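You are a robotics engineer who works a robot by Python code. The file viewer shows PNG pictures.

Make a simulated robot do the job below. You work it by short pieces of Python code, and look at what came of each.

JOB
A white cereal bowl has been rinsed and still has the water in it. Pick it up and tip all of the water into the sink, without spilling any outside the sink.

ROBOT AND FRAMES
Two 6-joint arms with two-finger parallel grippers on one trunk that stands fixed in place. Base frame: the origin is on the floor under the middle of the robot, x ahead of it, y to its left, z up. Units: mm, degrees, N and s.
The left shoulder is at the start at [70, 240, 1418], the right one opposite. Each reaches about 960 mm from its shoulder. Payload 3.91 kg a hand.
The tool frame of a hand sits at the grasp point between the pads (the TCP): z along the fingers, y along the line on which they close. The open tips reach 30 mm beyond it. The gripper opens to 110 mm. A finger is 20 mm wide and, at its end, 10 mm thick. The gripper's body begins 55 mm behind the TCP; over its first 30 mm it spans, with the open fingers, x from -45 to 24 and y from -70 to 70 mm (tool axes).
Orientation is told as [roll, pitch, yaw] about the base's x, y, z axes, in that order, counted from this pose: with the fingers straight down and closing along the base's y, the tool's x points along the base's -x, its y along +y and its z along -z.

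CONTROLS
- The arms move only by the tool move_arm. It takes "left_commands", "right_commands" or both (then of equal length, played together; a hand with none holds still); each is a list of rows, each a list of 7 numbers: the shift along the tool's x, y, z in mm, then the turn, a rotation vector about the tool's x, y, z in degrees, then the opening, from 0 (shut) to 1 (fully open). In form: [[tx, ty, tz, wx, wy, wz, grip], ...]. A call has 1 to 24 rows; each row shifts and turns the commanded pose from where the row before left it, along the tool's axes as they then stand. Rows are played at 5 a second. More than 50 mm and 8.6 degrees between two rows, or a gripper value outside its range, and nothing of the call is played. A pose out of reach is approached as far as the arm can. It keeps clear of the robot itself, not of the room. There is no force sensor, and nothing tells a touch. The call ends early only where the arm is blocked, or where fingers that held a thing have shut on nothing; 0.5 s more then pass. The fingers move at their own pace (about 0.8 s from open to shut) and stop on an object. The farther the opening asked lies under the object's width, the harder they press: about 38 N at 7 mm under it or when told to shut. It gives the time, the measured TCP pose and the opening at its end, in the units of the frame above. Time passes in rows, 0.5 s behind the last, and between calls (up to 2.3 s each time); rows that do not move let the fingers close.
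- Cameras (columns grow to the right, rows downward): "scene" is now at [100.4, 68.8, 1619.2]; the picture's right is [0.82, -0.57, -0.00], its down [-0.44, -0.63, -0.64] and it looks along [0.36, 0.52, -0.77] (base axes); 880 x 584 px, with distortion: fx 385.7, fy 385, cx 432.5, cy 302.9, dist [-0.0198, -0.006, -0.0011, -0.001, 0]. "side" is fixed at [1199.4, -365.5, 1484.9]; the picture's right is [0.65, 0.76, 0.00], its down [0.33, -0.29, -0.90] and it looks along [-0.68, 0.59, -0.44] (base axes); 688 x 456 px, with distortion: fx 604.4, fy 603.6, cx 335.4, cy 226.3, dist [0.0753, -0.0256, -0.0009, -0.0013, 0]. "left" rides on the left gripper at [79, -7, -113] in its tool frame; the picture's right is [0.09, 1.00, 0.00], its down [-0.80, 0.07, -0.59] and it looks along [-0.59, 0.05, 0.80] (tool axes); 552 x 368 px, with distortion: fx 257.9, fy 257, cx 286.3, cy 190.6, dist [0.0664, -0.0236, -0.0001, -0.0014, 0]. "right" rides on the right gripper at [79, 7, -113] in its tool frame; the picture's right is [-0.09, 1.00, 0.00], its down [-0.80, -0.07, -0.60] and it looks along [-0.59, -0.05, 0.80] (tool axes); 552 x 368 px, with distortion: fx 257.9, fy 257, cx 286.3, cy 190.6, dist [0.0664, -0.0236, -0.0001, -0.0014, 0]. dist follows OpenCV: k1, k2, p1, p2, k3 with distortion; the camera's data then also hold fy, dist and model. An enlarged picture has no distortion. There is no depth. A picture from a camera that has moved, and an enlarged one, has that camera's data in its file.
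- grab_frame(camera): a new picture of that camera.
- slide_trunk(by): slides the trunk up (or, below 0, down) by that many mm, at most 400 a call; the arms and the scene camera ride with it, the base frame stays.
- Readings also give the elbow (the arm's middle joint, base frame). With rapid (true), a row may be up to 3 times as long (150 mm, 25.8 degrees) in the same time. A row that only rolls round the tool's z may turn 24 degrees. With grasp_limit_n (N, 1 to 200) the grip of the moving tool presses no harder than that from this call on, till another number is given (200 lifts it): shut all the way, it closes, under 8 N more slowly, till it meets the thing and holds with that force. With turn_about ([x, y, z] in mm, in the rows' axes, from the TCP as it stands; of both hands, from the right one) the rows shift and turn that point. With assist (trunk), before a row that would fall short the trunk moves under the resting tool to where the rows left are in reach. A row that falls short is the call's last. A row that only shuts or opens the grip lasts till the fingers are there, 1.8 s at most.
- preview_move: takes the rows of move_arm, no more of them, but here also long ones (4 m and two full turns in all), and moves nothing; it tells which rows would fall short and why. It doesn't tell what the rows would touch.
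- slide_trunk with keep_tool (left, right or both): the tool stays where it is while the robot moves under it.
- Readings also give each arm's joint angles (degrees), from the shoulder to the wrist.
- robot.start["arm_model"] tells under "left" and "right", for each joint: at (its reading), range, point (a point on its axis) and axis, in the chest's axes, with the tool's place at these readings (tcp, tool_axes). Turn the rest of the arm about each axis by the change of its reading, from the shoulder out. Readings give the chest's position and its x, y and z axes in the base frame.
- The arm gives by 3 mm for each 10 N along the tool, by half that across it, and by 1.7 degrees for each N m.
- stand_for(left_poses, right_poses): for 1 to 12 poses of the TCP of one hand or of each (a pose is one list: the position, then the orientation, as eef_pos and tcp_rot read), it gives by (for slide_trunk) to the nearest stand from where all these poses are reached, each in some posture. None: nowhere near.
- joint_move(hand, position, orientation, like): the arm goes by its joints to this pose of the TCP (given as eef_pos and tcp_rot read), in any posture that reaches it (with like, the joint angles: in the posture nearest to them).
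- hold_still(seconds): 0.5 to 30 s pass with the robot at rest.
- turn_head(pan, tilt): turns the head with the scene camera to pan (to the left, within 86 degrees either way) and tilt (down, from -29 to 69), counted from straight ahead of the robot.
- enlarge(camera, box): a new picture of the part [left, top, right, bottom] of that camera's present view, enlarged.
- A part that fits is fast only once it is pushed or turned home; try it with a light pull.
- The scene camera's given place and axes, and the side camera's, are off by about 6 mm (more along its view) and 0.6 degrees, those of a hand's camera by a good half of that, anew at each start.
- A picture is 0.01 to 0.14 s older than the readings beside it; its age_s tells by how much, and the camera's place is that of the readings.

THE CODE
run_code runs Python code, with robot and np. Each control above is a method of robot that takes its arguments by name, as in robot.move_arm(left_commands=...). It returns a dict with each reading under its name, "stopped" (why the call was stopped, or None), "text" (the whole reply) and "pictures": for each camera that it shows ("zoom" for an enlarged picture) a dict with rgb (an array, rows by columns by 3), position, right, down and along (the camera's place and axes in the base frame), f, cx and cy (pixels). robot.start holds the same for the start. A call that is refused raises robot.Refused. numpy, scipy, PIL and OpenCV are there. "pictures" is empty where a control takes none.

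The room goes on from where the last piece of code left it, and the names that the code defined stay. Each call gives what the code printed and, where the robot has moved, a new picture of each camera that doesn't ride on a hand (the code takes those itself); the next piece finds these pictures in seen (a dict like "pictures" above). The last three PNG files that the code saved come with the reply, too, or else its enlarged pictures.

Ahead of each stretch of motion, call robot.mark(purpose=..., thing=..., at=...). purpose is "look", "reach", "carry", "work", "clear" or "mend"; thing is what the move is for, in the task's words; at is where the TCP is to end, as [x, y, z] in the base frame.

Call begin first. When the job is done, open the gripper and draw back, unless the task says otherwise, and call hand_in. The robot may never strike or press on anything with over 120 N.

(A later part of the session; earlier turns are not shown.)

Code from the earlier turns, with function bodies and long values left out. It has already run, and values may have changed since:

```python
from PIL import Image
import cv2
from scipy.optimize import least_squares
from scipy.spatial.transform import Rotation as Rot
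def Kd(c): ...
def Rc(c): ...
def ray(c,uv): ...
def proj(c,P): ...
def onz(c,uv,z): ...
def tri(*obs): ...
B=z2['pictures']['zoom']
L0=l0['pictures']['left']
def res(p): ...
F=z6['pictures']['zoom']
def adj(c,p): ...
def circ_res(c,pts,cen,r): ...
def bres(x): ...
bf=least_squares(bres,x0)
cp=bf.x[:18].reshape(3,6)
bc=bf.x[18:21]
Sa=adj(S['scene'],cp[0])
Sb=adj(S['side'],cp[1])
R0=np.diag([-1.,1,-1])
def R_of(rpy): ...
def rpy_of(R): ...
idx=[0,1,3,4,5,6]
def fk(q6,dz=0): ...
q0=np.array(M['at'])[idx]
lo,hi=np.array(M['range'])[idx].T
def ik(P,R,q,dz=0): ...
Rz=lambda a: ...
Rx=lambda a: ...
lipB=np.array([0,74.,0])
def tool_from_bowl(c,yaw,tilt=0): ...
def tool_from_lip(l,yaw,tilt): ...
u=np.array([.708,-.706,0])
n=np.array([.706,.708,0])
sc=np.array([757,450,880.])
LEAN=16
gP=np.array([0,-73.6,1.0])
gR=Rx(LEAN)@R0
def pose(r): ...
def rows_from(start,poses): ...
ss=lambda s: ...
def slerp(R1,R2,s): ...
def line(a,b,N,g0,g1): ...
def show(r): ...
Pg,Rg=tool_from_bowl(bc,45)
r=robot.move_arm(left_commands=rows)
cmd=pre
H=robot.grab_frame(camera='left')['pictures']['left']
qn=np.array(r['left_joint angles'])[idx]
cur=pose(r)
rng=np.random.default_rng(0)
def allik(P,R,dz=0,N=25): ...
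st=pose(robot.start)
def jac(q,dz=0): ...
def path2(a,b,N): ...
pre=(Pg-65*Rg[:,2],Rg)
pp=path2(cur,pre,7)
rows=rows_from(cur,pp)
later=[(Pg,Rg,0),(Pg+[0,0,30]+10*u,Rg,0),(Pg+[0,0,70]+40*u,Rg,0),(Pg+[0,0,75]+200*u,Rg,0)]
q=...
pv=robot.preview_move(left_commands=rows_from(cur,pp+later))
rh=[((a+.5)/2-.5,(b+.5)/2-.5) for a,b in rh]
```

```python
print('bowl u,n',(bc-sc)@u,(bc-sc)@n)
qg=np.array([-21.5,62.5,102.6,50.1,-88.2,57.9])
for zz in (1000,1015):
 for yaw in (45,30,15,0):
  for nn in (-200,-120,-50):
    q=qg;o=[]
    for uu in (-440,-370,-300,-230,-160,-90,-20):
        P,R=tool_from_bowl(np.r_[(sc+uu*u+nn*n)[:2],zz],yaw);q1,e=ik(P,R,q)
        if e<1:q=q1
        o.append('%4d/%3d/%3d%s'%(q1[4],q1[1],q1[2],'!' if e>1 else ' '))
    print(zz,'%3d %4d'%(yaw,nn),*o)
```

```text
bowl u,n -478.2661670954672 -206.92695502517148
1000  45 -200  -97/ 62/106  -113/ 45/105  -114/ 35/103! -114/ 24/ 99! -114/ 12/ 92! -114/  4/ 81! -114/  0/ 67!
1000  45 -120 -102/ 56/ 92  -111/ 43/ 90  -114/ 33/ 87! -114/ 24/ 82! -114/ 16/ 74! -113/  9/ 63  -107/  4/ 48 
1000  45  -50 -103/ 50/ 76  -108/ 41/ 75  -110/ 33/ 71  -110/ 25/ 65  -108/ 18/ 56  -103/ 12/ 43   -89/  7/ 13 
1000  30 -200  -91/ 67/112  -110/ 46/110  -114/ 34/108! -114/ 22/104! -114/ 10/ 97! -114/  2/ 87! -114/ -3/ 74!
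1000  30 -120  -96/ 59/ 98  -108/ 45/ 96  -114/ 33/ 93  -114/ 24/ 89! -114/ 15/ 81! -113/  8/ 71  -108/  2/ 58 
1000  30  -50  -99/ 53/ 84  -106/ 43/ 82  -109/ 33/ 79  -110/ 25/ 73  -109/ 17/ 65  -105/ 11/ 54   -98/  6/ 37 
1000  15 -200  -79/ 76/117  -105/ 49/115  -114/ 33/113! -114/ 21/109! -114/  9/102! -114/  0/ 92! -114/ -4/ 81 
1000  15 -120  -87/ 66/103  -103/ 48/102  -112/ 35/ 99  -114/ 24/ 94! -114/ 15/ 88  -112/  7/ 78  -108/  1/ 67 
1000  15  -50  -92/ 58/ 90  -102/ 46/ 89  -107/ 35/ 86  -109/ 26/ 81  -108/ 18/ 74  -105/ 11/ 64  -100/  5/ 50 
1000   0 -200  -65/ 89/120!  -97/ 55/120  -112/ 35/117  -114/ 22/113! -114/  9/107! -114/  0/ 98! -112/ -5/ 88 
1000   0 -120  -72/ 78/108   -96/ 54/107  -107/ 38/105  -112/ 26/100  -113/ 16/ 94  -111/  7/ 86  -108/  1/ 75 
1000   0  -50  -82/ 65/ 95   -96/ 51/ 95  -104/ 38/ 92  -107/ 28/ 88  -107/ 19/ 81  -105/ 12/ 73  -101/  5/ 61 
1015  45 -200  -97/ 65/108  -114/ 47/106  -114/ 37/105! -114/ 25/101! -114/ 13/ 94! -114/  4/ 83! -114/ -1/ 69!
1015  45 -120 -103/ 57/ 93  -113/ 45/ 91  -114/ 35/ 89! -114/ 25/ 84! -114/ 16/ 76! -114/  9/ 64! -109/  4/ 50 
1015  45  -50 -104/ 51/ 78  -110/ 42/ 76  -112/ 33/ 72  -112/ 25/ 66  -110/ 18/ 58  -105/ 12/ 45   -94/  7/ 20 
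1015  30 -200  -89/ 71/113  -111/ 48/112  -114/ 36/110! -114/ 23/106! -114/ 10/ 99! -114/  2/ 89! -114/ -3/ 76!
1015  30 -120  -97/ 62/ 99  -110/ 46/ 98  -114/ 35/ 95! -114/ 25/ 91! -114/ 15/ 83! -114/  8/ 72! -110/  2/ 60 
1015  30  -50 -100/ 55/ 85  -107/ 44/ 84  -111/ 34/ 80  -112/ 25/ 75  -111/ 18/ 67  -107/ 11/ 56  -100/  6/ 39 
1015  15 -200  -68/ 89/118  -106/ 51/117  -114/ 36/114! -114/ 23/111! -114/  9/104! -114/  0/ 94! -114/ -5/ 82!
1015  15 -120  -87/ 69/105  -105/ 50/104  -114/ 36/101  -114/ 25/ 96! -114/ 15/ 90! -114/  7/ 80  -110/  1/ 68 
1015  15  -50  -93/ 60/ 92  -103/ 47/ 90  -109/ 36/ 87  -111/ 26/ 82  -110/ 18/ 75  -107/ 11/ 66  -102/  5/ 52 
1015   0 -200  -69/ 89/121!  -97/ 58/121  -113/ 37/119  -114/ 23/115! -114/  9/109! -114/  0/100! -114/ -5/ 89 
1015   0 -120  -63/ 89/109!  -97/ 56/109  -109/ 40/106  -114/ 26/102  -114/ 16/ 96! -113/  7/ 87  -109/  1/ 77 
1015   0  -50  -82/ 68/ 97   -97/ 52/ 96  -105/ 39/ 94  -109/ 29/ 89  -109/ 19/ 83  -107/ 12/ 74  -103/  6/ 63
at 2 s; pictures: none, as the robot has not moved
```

```python
from scipy.interpolate import CubicSpline,PchipInterpolator
tap=np.array([836,526,1180.])
def lp(k,yaw): return tool_from_lip(np.r_[(sc+k[0]*u+k[1]*n)[:2],k[2]],yaw,k[3])
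keys=[(-550,-200,1005,0),(-490,-90,1015,0),(-395,-15,1015,0),(-290,0,1003,0),(-195,-20,988,0),(-125,-55,975,2),(-65,-55,925,25),(-40,-55,905,45),(-25,-55,905,65),(-10,-55,912,85),(0,-55,920,110)]
print('bottle',[(onz(Sb,(608,228),880)-sc)@a for a in (u,n)],'rack corner',[(onz(Sb,(484,203),880)-sc)@a for a in (u,n)])
for yaw in (45,38):
    Pg,Rg=tool_from_bowl(bc,yaw);pre=(Pg-65*Rg[:,2],Rg);pp=path2(cur,pre,7)
    allp=pp+[(Pg,Rg,0)]+[(*lp(k,yaw),0) for k in keys];q=qn-[0,5,0,0,0,0]
    for P,R,g in allp:
        q,e=ik(P,R,q-[0,2,0,0,0,0]);w=fk(q)[2][4];print(P,q,round(e,1),w,round(np.linalg.norm((w-tap)[:2])))
    print(robot.preview_move(left_commands=rows_from(cur,allp))['text'])
```

```text
bottle [np.float64(-386.29478831221724), np.float64(265.8326753703189)] rack corner [np.float64(-505.14112697410417), np.float64(10.447108295505913)]
[ 399.2  553.3 1084.8] [-13.2  77.9 110.6  70.5 -86.9  37.8] 0.0 [ 410.8  536.5 1273.7] 425
[ 395.1  554.9 1069.5] [-12.   73.6 110.   66.1 -90.5  40.8] 0.0 [ 409.9  534.2 1257.8] 426
[ 385.6  558.4 1050.4] [-12.8  70.7 109.4  62.2 -92.3  45.6] 0.0 [ 405.3  532.8 1237.6] 431
[ 371.5  563.6 1032.2] [-15.1  69.6 108.9  59.6 -92.3  51.5] 0.0 [ 396.9  533.4 1218.1] 439
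[ 355.6  569.5 1018.7] [-18.2  70.2 108.8  58.8 -91.1  57.7] 0.0 [ 386.6  535.6 1203.1] 450
[ 342.3  574.5 1011.8] [-21.3  72.  108.8  59.2 -89.3  62.8] 0.0 [ 377.7  538.3 1194.9] 458
[ 336.9  576.5 1010.4] [-22.9  73.2 109.   59.8 -88.1  65. ] 0.0 [ 373.9  539.5 1193. ] 462
[324.2 589.2 947.9] [-21.5  62.5 102.6  50.1 -88.2  57.9] 0.0 [ 361.2  552.2 1130.5] 475
[ 330.8  592.3 1006. ] [-27.5  77.9 107.4  62.9 -81.8  65.4] 0.0 [ 367.8  555.4 1188.7] 469
[ 450.9  627.9 1016. ] [   8.8   51.2   87.    38.6 -107.5   40. ] 0.0 [ 487.9  590.9 1198.6] 354
[ 571.1  613.9 1016. ] [  32.1   35.4   65.2   15.5 -108.8   26.9] 0.0 [ 608.2  576.9 1198.6] 233
[ 656.   550.4 1004. ] [  44.8   24.3   48.9    2.7 -103.6   26.7] 0.0 [ 693.1  513.4 1186.6] 143
[709.2 469.1 989. ] [ 52.3  15.6  36.4  -4.1 -98.3  31.6] 0.0 [ 746.2  432.1 1171.6] 130
[734.  395.  981.2] [ 54.5   9.7  32.7  -5.6 -96.   36.5] 0.0 [ 766.5  362.6 1165.5] 178
[766.4 362.7 988.3] [ 49.7  12.   43.1  15.  -88.1  36.3] 0.0 [ 745.4  383.7 1175.9] 169
[ 763.1  366.  1010.1] [ 41.7  17.6  56.1  36.9 -81.9  35.3] 0.0 [ 698.   431.2 1176.2] 167
[ 743.9  385.2 1039.2] [ 33.4  25.   64.7  61.8 -72.2  31.5] 0.0 [ 642.6  486.7 1163.8] 197
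[ 719.5  409.7 1059.1] [ 26.1  30.9  66.2  90.3 -61.8  18.6] 0.0 [ 594.1  535.2 1127.2] 242
[ 681.8  447.4 1058.4] [ 20.9  33.3  57.4 129.2 -63.2  -9.8] 0.0 [ 547.8  581.5 1045.1] 293
every row is in reach
[ 399.1  553.3 1084.8] [-13.4  78.1 110.6  70.6 -86.7  37.5] 0.0 [ 410.5  536.3 1273.7] 426
[ 394.4  554.3 1069.5] [-12.6  74.1 110.3  66.2 -89.7  39.8] 0.0 [ 408.4  533.1 1257.8] 428
[ 383.8  556.7 1050.4] [-14.   71.7 110.2  62.3 -90.8  43.9] 0.0 [ 401.6  530.1 1237.7] 434
[ 367.8  560.3 1032.2] [-17.2  71.3 110.4  59.8 -90.   49.3] 0.0 [ 390.3  528.1 1218.1] 446
[ 349.7  564.3 1018.7] [-21.3  72.6 110.9  58.8 -87.9  55.1] 0.0 [ 376.9  527.5 1203.1] 459
[ 334.7  567.7 1011.8] [-25.5  75.3 111.5  59.2 -85.   60.3] 0.0 [ 365.5  527.7 1194.9] 470
[ 328.5  569.1 1010.4] [-27.6  77.2 111.9  59.9 -83.2  62.8] 0.0 [ 360.8  527.9 1193. ] 475
[317.5 583.2 947.9] [-24.3  63.9 105.1  49.1 -85.8  54. ] 0.0 [ 349.7  542.  1130.5] 487
[ 317.3  580.4 1006. ] [-39.5  90.  111.3  66.1 -68.6  68.4] 1.0 [ 350.7  538.6 1188. ] 485
[ 437.4  615.9 1016. ] [   4.5   53.1   92.    40.5 -105.7   37.2] 0.0 [ 469.7  574.7 1198.6] 370
[ 557.6  601.9 1016. ] [  27.9   36.2   71.7   17.2 -109.6   22.8] 0.0 [ 589.9  560.7 1198.6] 249
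[ 642.6  538.4 1004. ] [  40.2   24.3   57.1    3.5 -105.8   21.6] 0.0 [ 674.8  497.2 1186.6] 164
[695.7 457.2 989. ] [  47.    15.1   46.5   -4.2 -101.6   25.6] 0.0 [ 727.9  415.9 1171.6] 154
[720.5 383.1 981.2] [ 49.3   8.9  42.9  -6.3 -99.7  30.2] 0.0 [ 748.8  346.9 1165.5] 199
[754.2 351.9 988.3] [ 47.3  11.6  47.7  15.7 -91.   30.6] 0.0 [ 736.   375.3 1175.9] 181
[ 753.7  357.6 1010.1] [ 41.4  17.6  56.5  38.7 -84.9  29.1] 0.0 [ 697.   430.2 1176.3] 169
[ 738.3  380.3 1039.2] [ 35.   25.   61.9  64.5 -76.8  24.7] 0.0 [ 650.   493.3 1163.8] 189
[ 718.4  408.8 1059.1] [ 29.6  30.6  60.7  92.3 -69.6  12.5] 0.0 [ 609.2  548.6 1127.2] 228
[ 686.5  451.6 1058.4] [ 27.1  32.8  48.1 126.1 -74.4 -10.8] 0.0 [ 569.8  601.  1045.1] 277
left hand would fall short: row 9 (row 9: the arm can't take that pose from this posture; short by 8.0 mm and 0.0 degrees; another posture of the arm reaches the last pose; with assist the robot looks for a place from which the rows are in reach)
at 2 s; pictures: scene, side
```

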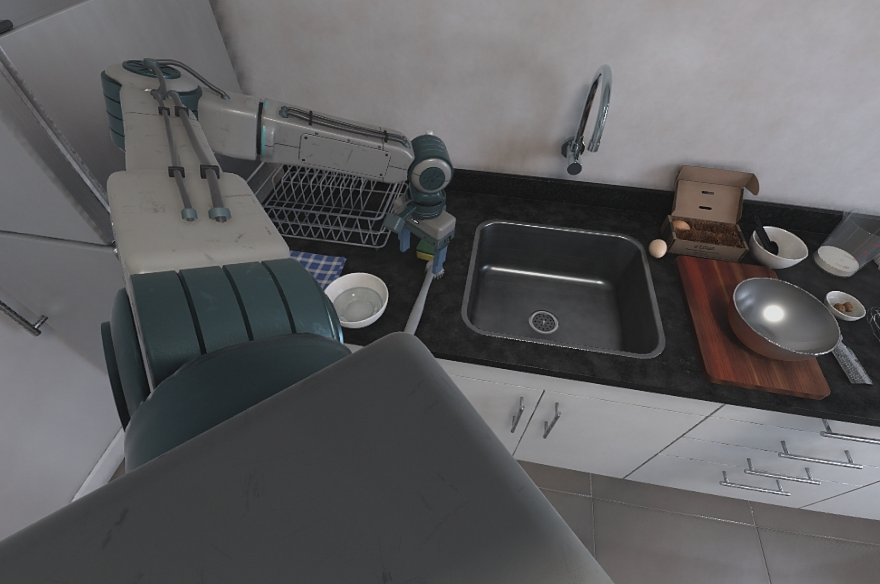

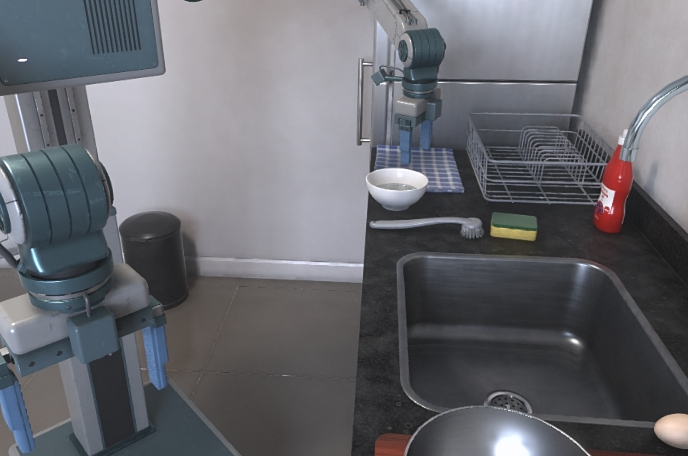

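```python
YAW=45
def go(poses,**kw):
    global cmd,r
    rows=rows_from(cmd,poses);t=robot.preview_move(left_commands=rows)['text']
    assert t.startswith('every row'),t
    r=robot.move_arm(left_commands=rows,**kw);show(r);cmd=poses[-1][:2]
    print('aim',cmd[0],rpy_of(cmd[1]));assert r['stopped'] is None and 'out of reach' not in r['text'],r['text']
Pg,Rg=tool_from_bowl(bc,YAW);pre=(Pg-65*Rg[:,2],Rg);cmd=cur
robot.mark(purpose='reach',thing='white cereal bowl',at=Pg.tolist())
go(path2(cur,pre,7))
H2=robot.grab_frame(camera='left')['pictures']['left']
im=cv2.resize(H2['rgb'],None,fx=2,fy=2,interpolation=cv2.INTER_CUBIC)
t=np.linspace(0,2*np.pi,60)
for p in proj(H2,bc+75.5*np.c_[np.cos(t),np.sin(t),0*t]): cv2.circle(im,(int(p[0]*2+1),int(p[1]*2+1)),2,(255,0,0),-1)
Image.fromarray(im).save('a.png')
B2=robot.enlarge(camera='side',box=[345,115,455,225])['pictures']['zoom'];Image.fromarray(B2['rgb']).save('b.png')
A2=robot.enlarge(camera='scene',box=[305,225,445,335])['pictures']['zoom'];Image.fromarray(A2['rgb']).save('c.png')
```

```text
None 4.6 [332.6, 576.8, 1011.1] [16.2, -0.3, 45.3] 44.1 [-27.1, 78.1, 0.0, 110.4, 62.5, -83.4, 68.4] [4.8, 2.9, 1417.5]
aim [ 336.9  576.5 1010.4] [16.  0. 45.]
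at 5 s; pictures: scene, side, a.png, b.png, c.png
```

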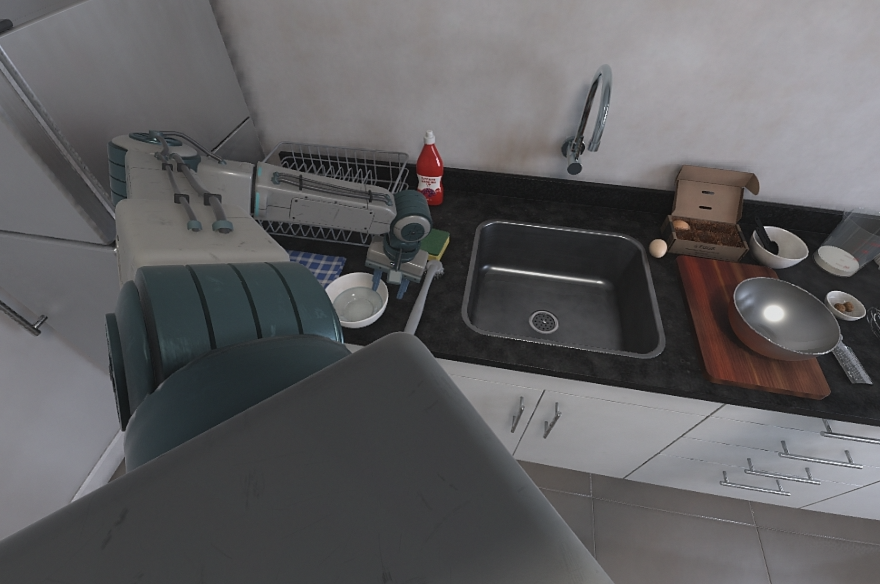

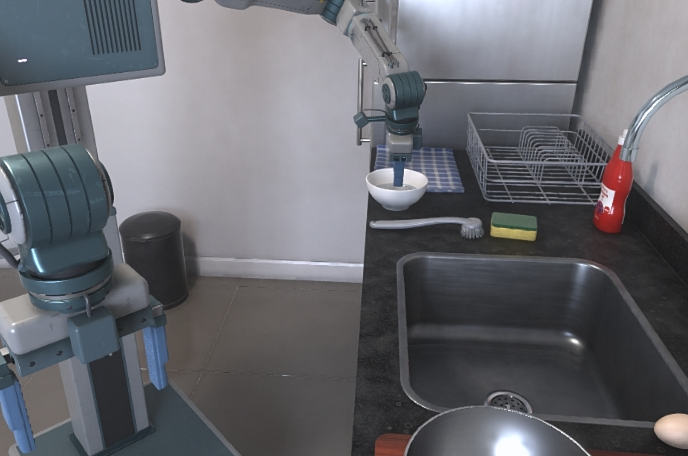

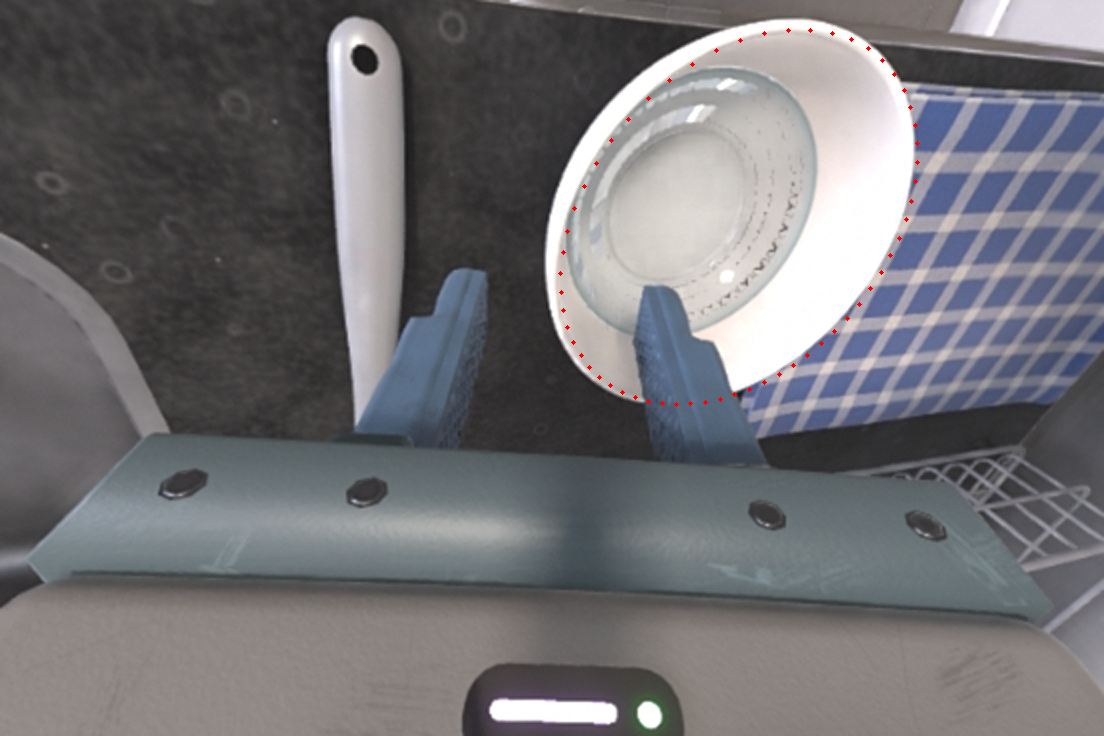

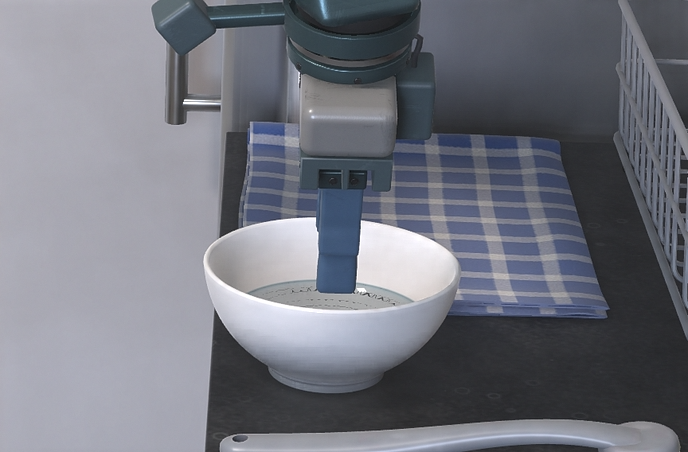

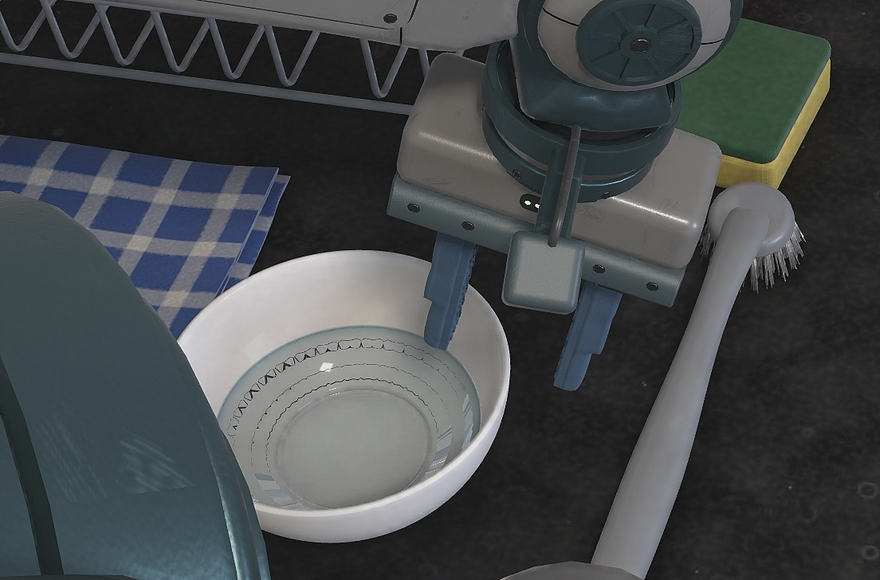

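```python
h2=lambda L:[((a+.5)/2-.5,(b+.5)/2-.5) for a,b in L]
gray=cv2.cvtColor(H2['rgb'],cv2.COLOR_RGB2GRAY).astype(float)
from scipy.ndimage import map_coordinates
rh2=[]
for a in np.radians(np.arange(0,360,8)):
    rr=np.linspace(70,88,90);U=proj(H2,bc+np.outer(rr,[np.cos(a),np.sin(a),0]));v=map_coordinates(gray,U[:,::-1].T,order=1)
    if v[-12:].max()<130 and v[:10].min()>190:
        th=(v.max()+v[-12:].mean())/2;rh2.append(tuple(U[np.where(v>th)[0][-1]]))
rh2+=h2([(915,150),(909,205),(885,268),(850,313),(800,358),(800,19),(860,37)])
print(len(rh2))
g=least_squares(lambda p:circ_res(H2,rh2,p,75.5),bc);print('hand only',g.x,np.std(g.fun))
Pc,Rcur=pose(r)
T=lambda v:Pc+Rcur@np.array(v,float)
fix2=[(T([0,-27,30]),[(0,A2,(568,384))]),(T([0,27,30]),[(0,A2,(440,342))]),(T([0,-30,30]),[(1,B2,(336,293))]),
      (T([9,-22.5,29]),[(2,H2,h2([(485,271)])[0])]),(T([9,22.5,29]),[(2,H2,h2([(645,286)])[0])])]
hole=[(1,B,(217,384)),(2,H2,h2([(364,59)])[0])]
def bres2(x):
    rr=bres(x[:-3]);cp=x[:18].reshape(3,6)
    for P,fs in fix2:
        for i,c,uv in fs:
            o,v=ray(adj(c,cp[i]) if i<2 else c,uv)
            if i<2: rr+=list(np.cross(P-o,v)/1.)
    for i,c,uv in hole:
        o,v=ray(adj(c,cp[i]) if i<2 else c,uv);rr+=list(np.cross(x[-3:]-o,v)/3)
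    rr+=list(circ_res(H2,rh2,x[18:21],x[21])/8)+list(circ_res(H,rh,x[18:21],x[21])/8)
    return rr
b2=least_squares(bres2,np.r_[bf.x,310,500,895]);print(b2.x[18:22],b2.x[-3:],b2.x[:18].reshape(3,6))
for P,fs in fix2[3:]:
    o,v=ray(H2,fs[0][2]);d=P-o;print('finger miss (tool axes)',Rcur.T@((d@v)*v-d))
for c in (g.x,b2.x[18:21]): print('grasp in tool axes',Rcur.T@(tool_from_bowl(c,YAW)[0]-Pc))
```

```text
17
hand only [274.1 635.4 950.2] 1.4011359292305743
[273.3 641.5 949.1  75.2] [331.4 509.  898.1] [[ 0.3  5.4  0.3 -0.2  0.3  0.2]
 [-2.5  2.1 -1.2  0.4 -0.3 -0.3]
 [ 3.7  1.5 -0.7  0.1 -0.1  0. ]]
finger miss (tool axes) [ 0.8 -5.6 -0.4]
finger miss (tool axes) [-0.1 -2.9  0.5]
grasp in tool axes [ 0.2 -7.9 60. ]
grasp in tool axes [-3.5 -3.5 62.5]
at 5 s; pictures: none, as the robot has not moved
```

```python
cmd=(Pc,Rcur);Pg=T([-2.5,-3.5,62.0]);print(Pg)
bc=Pg-Rz(YAW)@gP;print(bc)
robot.mark(purpose='reach',thing='white cereal bowl',at=Pg.tolist())
ps=line(cmd,(Pg,Rg),6,.4,.3)+[(Pg,Rg,g) for g in (.22,.14,0,0)]
go(ps)
def pics(side=[345,115,455,225],scene=[305,225,445,335]):
    global Hh,Bs,As
    Hh=robot.grab_frame(camera='left')['pictures']['left'];Image.fromarray(cv2.resize(Hh['rgb'],None,fx=2,fy=2,interpolation=cv2.INTER_CUBIC)).save('a.png')
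    Bs=robot.enlarge(camera='side',box=side)['pictures']['zoom'];Image.fromarray(Bs['rgb']).save('b.png')
    As=robot.enlarge(camera='scene',box=scene)['pictures']['zoom'];Image.fromarray(As['rgb']).save('c.png')
pics();Hg=Hh;rg=r
```

```text
[324.7 588.6 950.6]
[272.6 640.6 949.6]
None 8.3 [323.0, 587.7, 952.7] [16.3, -0.1, 45.1] 11.3 [-22.4, 64.0, 0.0, 103.7, 50.9, -87.8, 59.4] [4.2, 1.6, 1416.9]
aim [324.7 588.6 950.6] [16.  0. 45.]
at 8 s; pictures: scene, side, a.png, b.png, c.png
```

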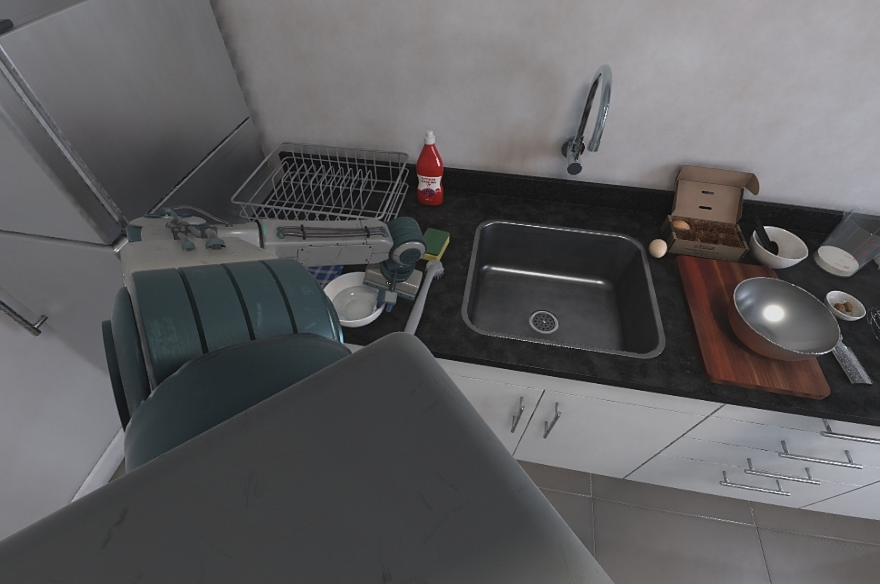

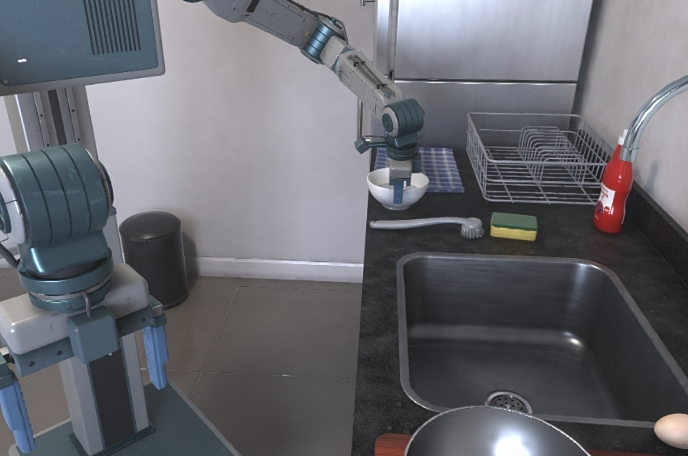

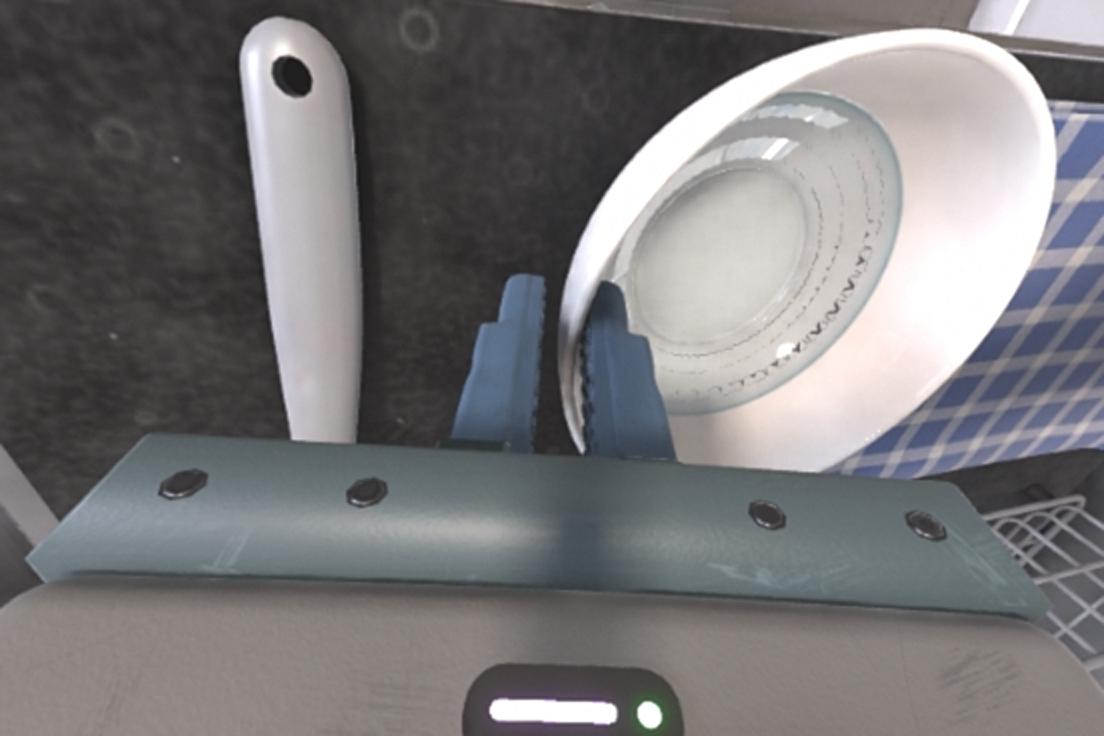

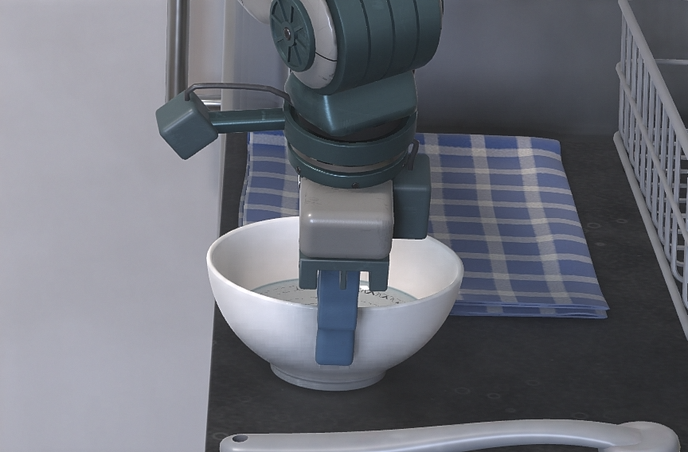

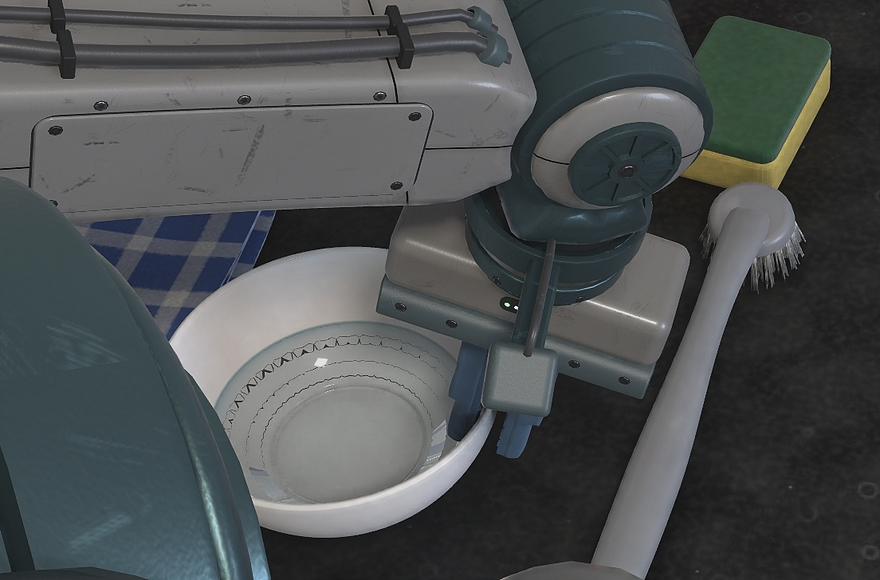

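```python
Pl=Pg+[22,4,55]
robot.mark(purpose='carry',thing='white cereal bowl',at=Pl.tolist())
ps=[(Pg+(Pl-Pg)*np.array([ss(i/7)**2,ss(i/7)**2,ss(i/7)]),Rg,0) for i in range(1,8)]
go(ps);pics(side=[345,105,465,225]);Hl=Hh
```

```text
None 11.1 [347.3, 593.7, 1004.2] [15.7, 0.0, 45.1] 11.2 [-21.6, 72.8, 0.0, 106.1, 59.9, -87.7, 62.3] [4.3, 2.3, 1416.4]
aim [ 346.7  592.6 1005.6] [16.  0. 45.]
at 11 s; pictures: scene, side, a.png, b.png, c.png
```

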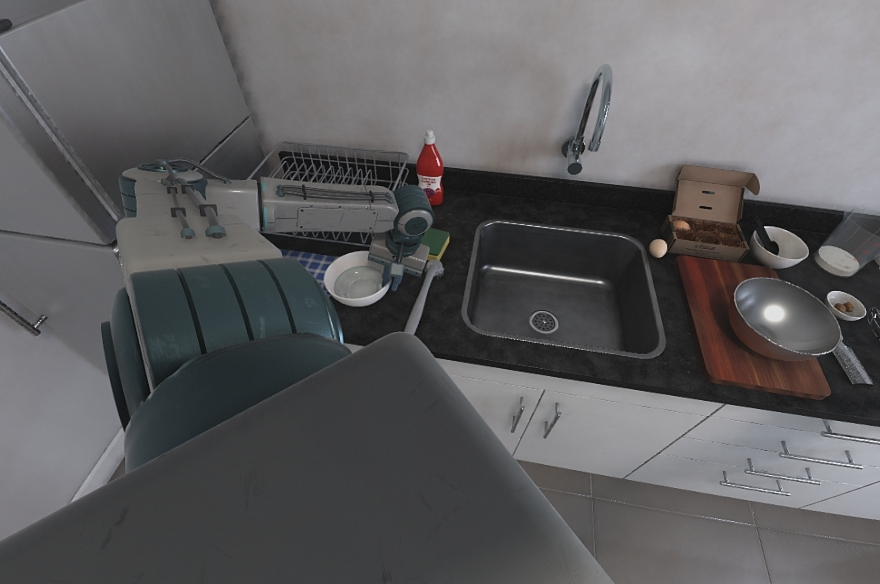

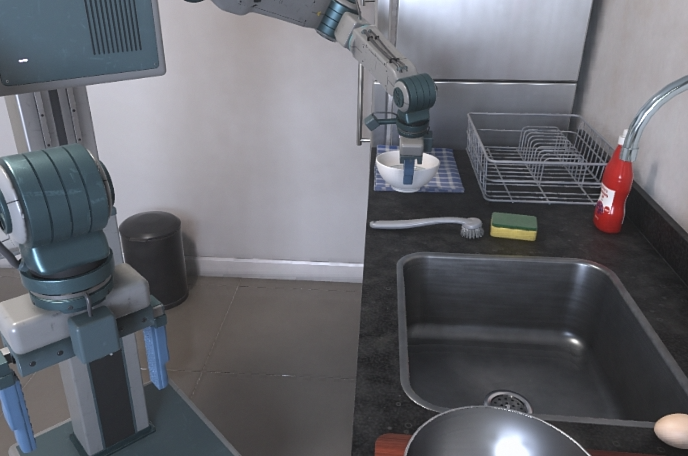

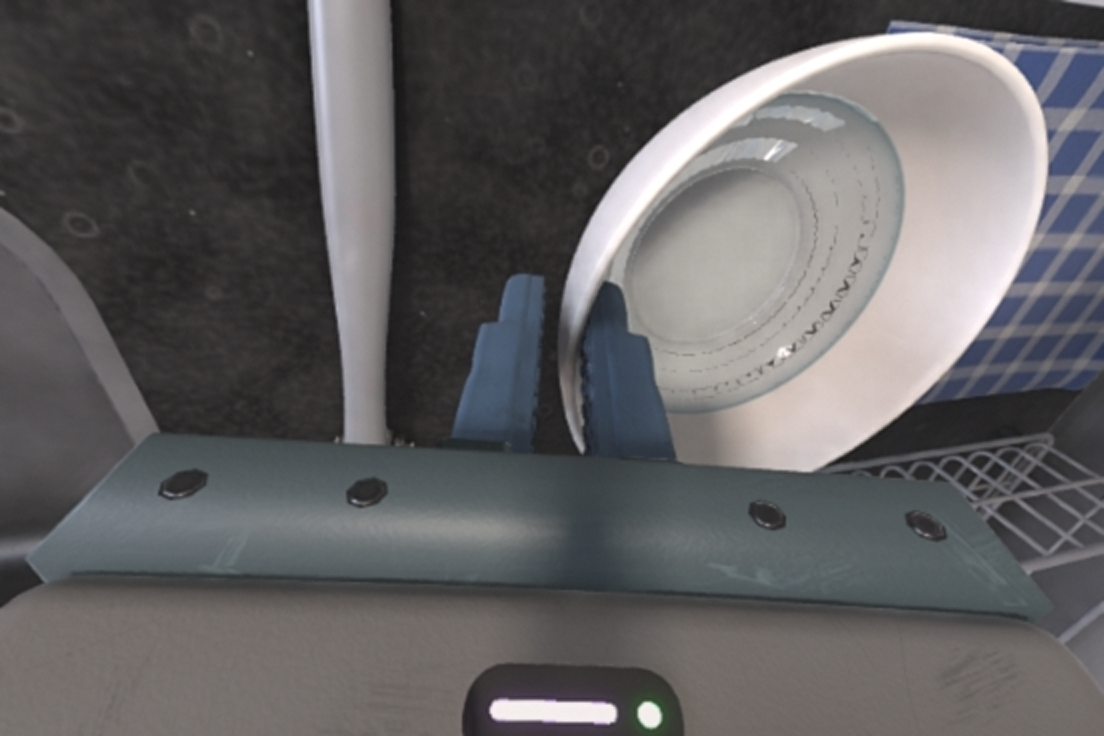

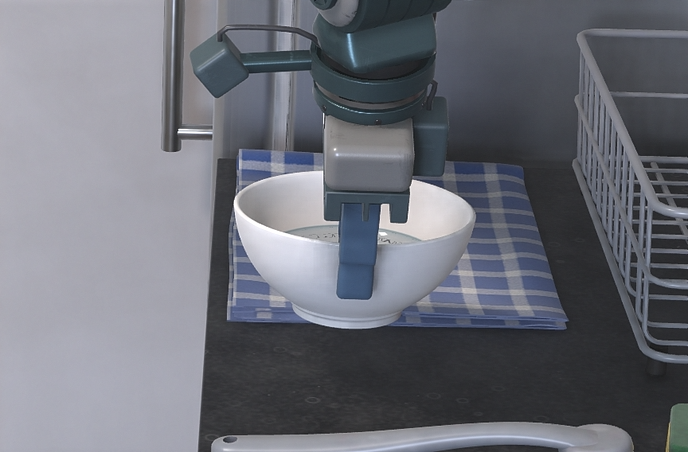

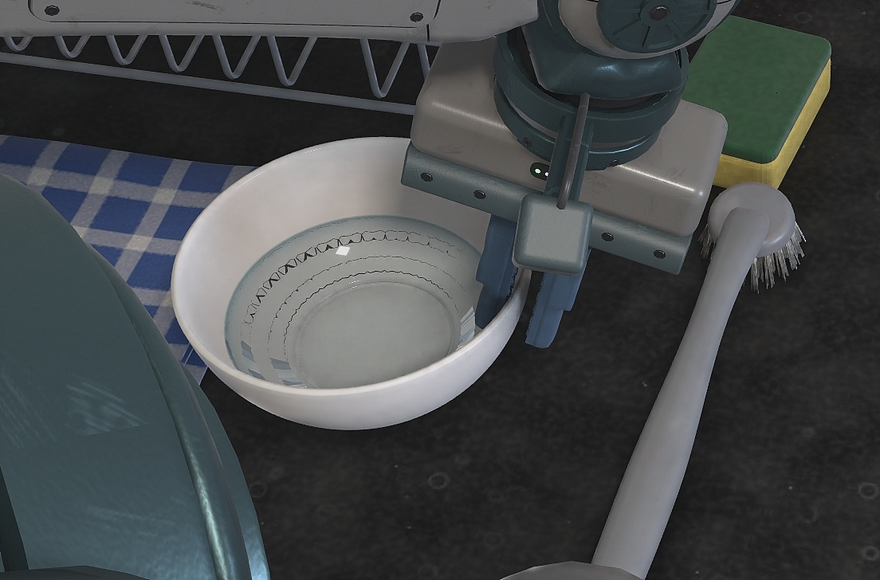

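```python
rk=tri((Sa,(384,213)),(Sb,(489,162)));print('rack top corner',rk)
def lipkey(P,R):
    Rb=R@gR.T;l=P-Rb@gP+Rb@lipB;return [(l-sc)[:2]@u[:2],(l-sc)[:2]@n[:2],l[2],0]
k0=lipkey(*cmd);print(k0)
def spl(keys,N,w=2.5,ease=ss):
    K=np.array(keys,float);d=np.r_[0,np.cumsum(np.linalg.norm(np.diff(K,axis=0)*[1,1,1,w],axis=1))]
    f=CubicSpline(d,K,bc_type='natural');return [f(d[-1]*ease(i/N)) for i in range(1,N+1)]
ck=[k0,(-465,-98,1018,0),(-385,-28,1018,0),(-290,-12,1005,0),(-195,-35,988,0),(-125,-62,974,2)]
def check(ks):
    q=np.array(r['left_joint angles'])[idx]
    for k in ks:
        P,R=lp(k,YAW);q,e=ik(P,R,q);w=fk(q)[2][4];Rb=R@gR.T;c=P-Rb@gP
        print(np.array(k),q,round(e,1),'rack %.0f tap %.0f base %.0f wristz %.0f'%(np.linalg.norm((c-rk[0])[:2])-76,np.linalg.norm((w-tap)[:2]),(c+Rb@[0,0,-68])[2],w[2]))
ks=spl(ck,24);check(ks)
print(robot.preview_move(left_commands=rows_from(cmd,[(*lp(k,YAW),0) for k in ks]))['text'])
```

```text
rack top corner (array([ 435.6,  778.8, 1011.4]), [9.323778109354894, 9.323778109354878])
[np.float64(-538.766702024839), np.float64(-188.51613757598372), np.float64(1004.5992420466954), 0]
[-537.2 -186.6 1004.9    0. ] [-18.8  69.8 105.1  57.7 -90.8  60.4] 0.0 rack 117 tap 451 base 937 wristz 1189
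[-532.8 -181.  1005.9    0. ] [-16.3  67.7 104.2  56.3 -93.1  58.9] 0.0 rack 111 tap 444 base 938 wristz 1190
[-525.7 -172.1 1007.5    0. ] [-12.7  64.8 102.7  54.1 -96.4  56.6] 0.0 rack 102 tap 432 base 939 wristz 1191
[-516.2 -160.2 1009.5    0. ] [  -8.2   61.4  100.7   51.1 -100.    53.8] 0.0 rack 91 tap 418 base 942 wristz 1193
[-504.6 -145.6 1011.9    0. ] [  -3.2   57.7   98.    47.5 -103.6   50.5] 0.0 rack 78 tap 399 base 944 wristz 1196
[-490.8 -128.7 1014.4    0. ] [   2.2   53.9   94.8   43.3 -106.9   46.8] 0.0 rack 65 tap 378 base 946 wristz 1198
[-475.1 -109.9 1016.8    0. ] [   7.8   50.1   90.9   38.4 -109.6   42.8] 0.0 rack 54 tap 354 base 949 wristz 1200
[-457.5  -89.4 1018.7   -0. ] [  13.5   46.3   86.3   33.  -111.4   38.7] 0.0 rack 46 tap 327 base 951 wristz 1202
[-437.8  -68.1 1019.8   -0. ] [  19.2   42.5   81.    27.4 -112.2   34.8] 0.0 rack 45 tap 299 base 952 wristz 1203
[-415.7  -47.9 1019.8   -0. ] [  24.8   38.9   75.3   21.9 -112.    31.3] 0.0 rack 54 tap 269 base 952 wristz 1203
[-390.6  -30.9 1018.5   -0. ] [  30.    35.4   69.5   16.6 -111.    28.8] 0.0 rack 72 tap 239 base 950 wristz 1202
[-362.4  -19.1 1015.6    0. ] [  34.5   32.    64.    12.  -109.6   27.4] 0.0 rack 97 tap 209 base 948 wristz 1199
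[-332.   -12.8 1011.6    0.1] [  38.4   28.6   59.1    8.  -108.    27. ] 0.0 rack 127 tap 182 base 944 wristz 1195
[-301.2  -11.4 1006.8    0. ] [  41.6   25.4   54.7    4.6 -106.4   27.3] 0.0 rack 157 tap 159 base 939 wristz 1191
[-271.7  -14.1 1001.9   -0.1] [  44.1   22.5   50.9    1.8 -105.    28.2] 0.0 rack 187 tap 144 base 934 wristz 1185
[-244.2  -19.7  997.1   -0.2] [  46.1   19.8   47.8   -0.5 -103.7   29.4] 0.0 rack 215 tap 137 base 929 wristz 1180
[-218.9  -26.9  992.5   -0.2] [  47.7   17.4   45.1   -2.3 -102.6   30.8] 0.0 rack 241 tap 138 base 924 wristz 1175
[-196.   -34.6  988.2   -0. ] [  49.    15.3   42.8   -3.5 -101.5   32.1] 0.0 rack 264 tap 144 base 920 wristz 1172
[-175.8  -42.1  984.2    0.4] [  50.    13.6   40.9   -4.3 -100.5   33.4] 0.0 rack 285 tap 153 base 917 wristz 1169
[-158.5  -48.7  980.8    0.9] [ 51.   12.1  39.3  -4.8 -99.6  34.5] 0.0 rack 303 tap 163 base 914 wristz 1167
[-144.4  -54.2  977.9    1.3] [ 51.7  11.   37.9  -5.2 -98.8  35.4] 0.0 rack 318 tap 171 base 912 wristz 1166
[-133.9  -58.4  975.8    1.7] [ 52.3  10.1  36.8  -5.4 -98.1  36.1] 0.0 rack 329 tap 178 base 910 wristz 1165
[-127.3  -61.1  974.5    1.9] [ 52.7   9.6  36.   -5.5 -97.7  36.6] 0.0 rack 336 tap 183 base 909 wristz 1165
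[-125.  -62.  974.    2.] [ 52.9   9.4  35.8  -5.5 -97.5  36.7] 0.0 rack 338 tap 184 base 909 wristz 1165
every row is in reach
at 11 s; pictures: scene, side
```

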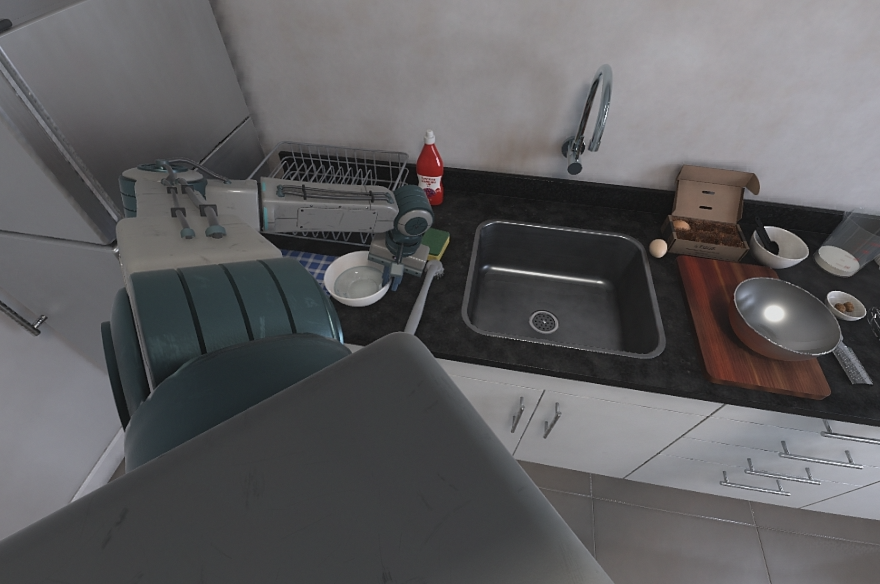

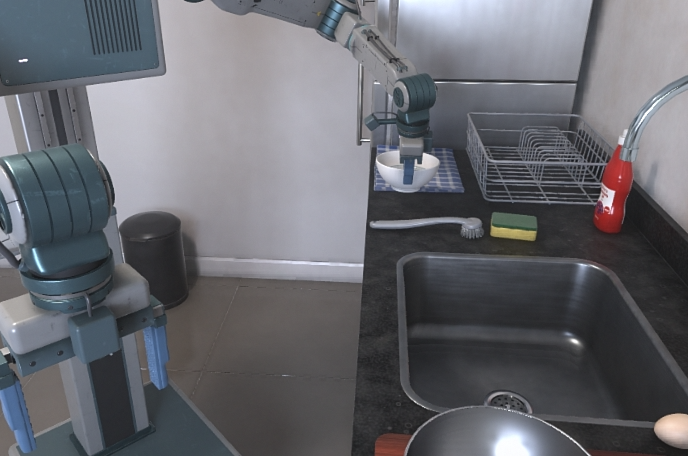

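```python
rk2=tri((Sb,(489,162)),(L0,(485,95)),(H,(424,164)));print(rk2)
ck=[k0,(-465,-98,1013,0),(-385,-28,1013,0),(-290,-12,1002,0),(-195,-35,988,0),(-115,-65,972,4)]
ks=spl(ck,24)
cl=min(np.linalg.norm((sc+(k[0]+74)*u+k[1]*n-rk2[0])[:2])-76 for k in ks);print('rack clearance',cl);assert cl>25
ps=[(*lp(k,YAW),0) for k in ks]
robot.mark(purpose='carry',thing='white cereal bowl',at=ps[-1][0].tolist())
go(ps);pics(side=[390,150,688,420],scene=[440,170,700,375])
```

```text
(array([418.1, 748.8, 982.2]), [36.044768975557886, 11.011634114398655, 25.08474049776773])
rack clearance 15.431102473962568
Traceback (most recent call last):
  File "code16", line 4, in <module>
    cl=min(np.linalg.norm((sc+(k[0]+74)*u+k[1]*n-rk2[0])[:2])-76 for k in ks);print('rack clearance',cl);assert cl>25
                                                                                                                ^^^^^
AssertionError
at 11 s; pictures: none, as the robot has not moved
```

```python
print(tri((Sb,(489,162)),(L0,(545,128)),(H,(467,217))))
Zs=robot.enlarge(camera='side',box=[455,100,615,215])['pictures']['zoom'];Image.fromarray(Zs['rgb']).save('a.png')
for z in (980,1000,1020):
    print(z,[np.array([(onz(c,q,z)-sc)@u,(onz(c,q,z)-sc)@n]) for c,q in ((H,(467,235)),(H,(467,217)),(H,(478,203)),(H,(540,181)),(L0,(545,128)),(adj(F,cp[1]),(410,252)),(adj(F,cp[1]),(364,146)),(Sa,(408,153)),(Sa,(235,199)))])
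```

```text
(array([ 430.6,  783.7, 1006.5]), [6.56464630444915, 3.636375848681175, 4.0155529268309325])
980 [array([-481.7,   82.5]), array([-482.9,   47.4]), array([-495.9,   29.3]), array([-562.1,   29.4]), array([-483.7,   35.5]), array([-527.5,   13.8]), array([-942.9,   17. ]), array([-482.9,  365.9]), array([-902. ,   46.7])]
1000 [array([-469.8,   52.8]), array([-470.9,   20.7]), array([-482.7,    4.3]), array([-543.1,    4.4]), array([-473.6,   15.9]), array([-471.4,    2.8]), array([-870.5,    5.9]), array([-474. ,  331.6]), array([-880.1,   22.3])]
1020 [array([-458.,   23.]), array([-459. ,   -5.9]), array([-469.6,  -20.8]), array([-524.1,  -20.7]), array([-463.5,   -3.8]), array([-415.4,   -8.2]), array([-798. ,   -5.2]), array([-465.1,  297.3]), array([-858.1,   -2. ])]
at 11 s; pictures: a.png
```

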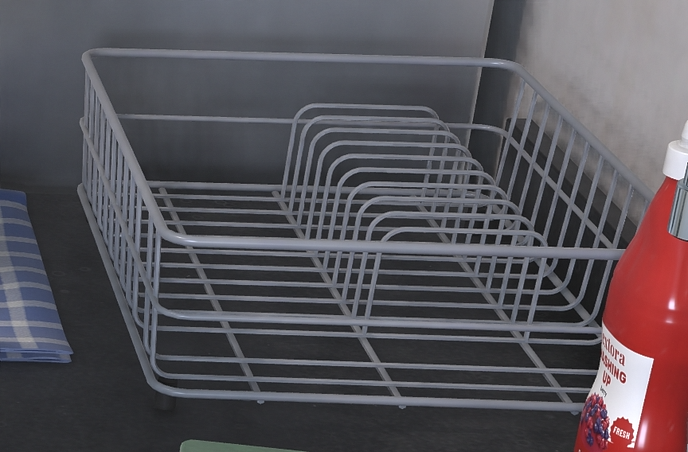

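```python
rk=(sc-470*u+3*n,)
cl=min(np.linalg.norm((sc+(k[0]+74)*u+k[1]*n-rk[0])[:2])-76 for k in ks);print('rack clearance',cl);assert cl>25
ps=[(*lp(k,YAW),0) for k in ks]
robot.mark(purpose='carry',thing='white cereal bowl',at=ps[-1][0].tolist())
go(ps);pics(side=[390,150,688,420],scene=[440,170,700,375])
```

```text
rack clearance 50.27086916908773
None 16.2 [733.2, 380.9, 984.7] [12.2, 0.0, 45.0] 11.3 [51.3, 9.3, 0.0, 40.6, -3.8, -99.5, 37.0] [7.2, 1.6, 1417.1]
aim [733.8 381.1 983.3] [12. -0. 45.]
at 16 s; pictures: scene, side, a.png, b.png, c.png
```

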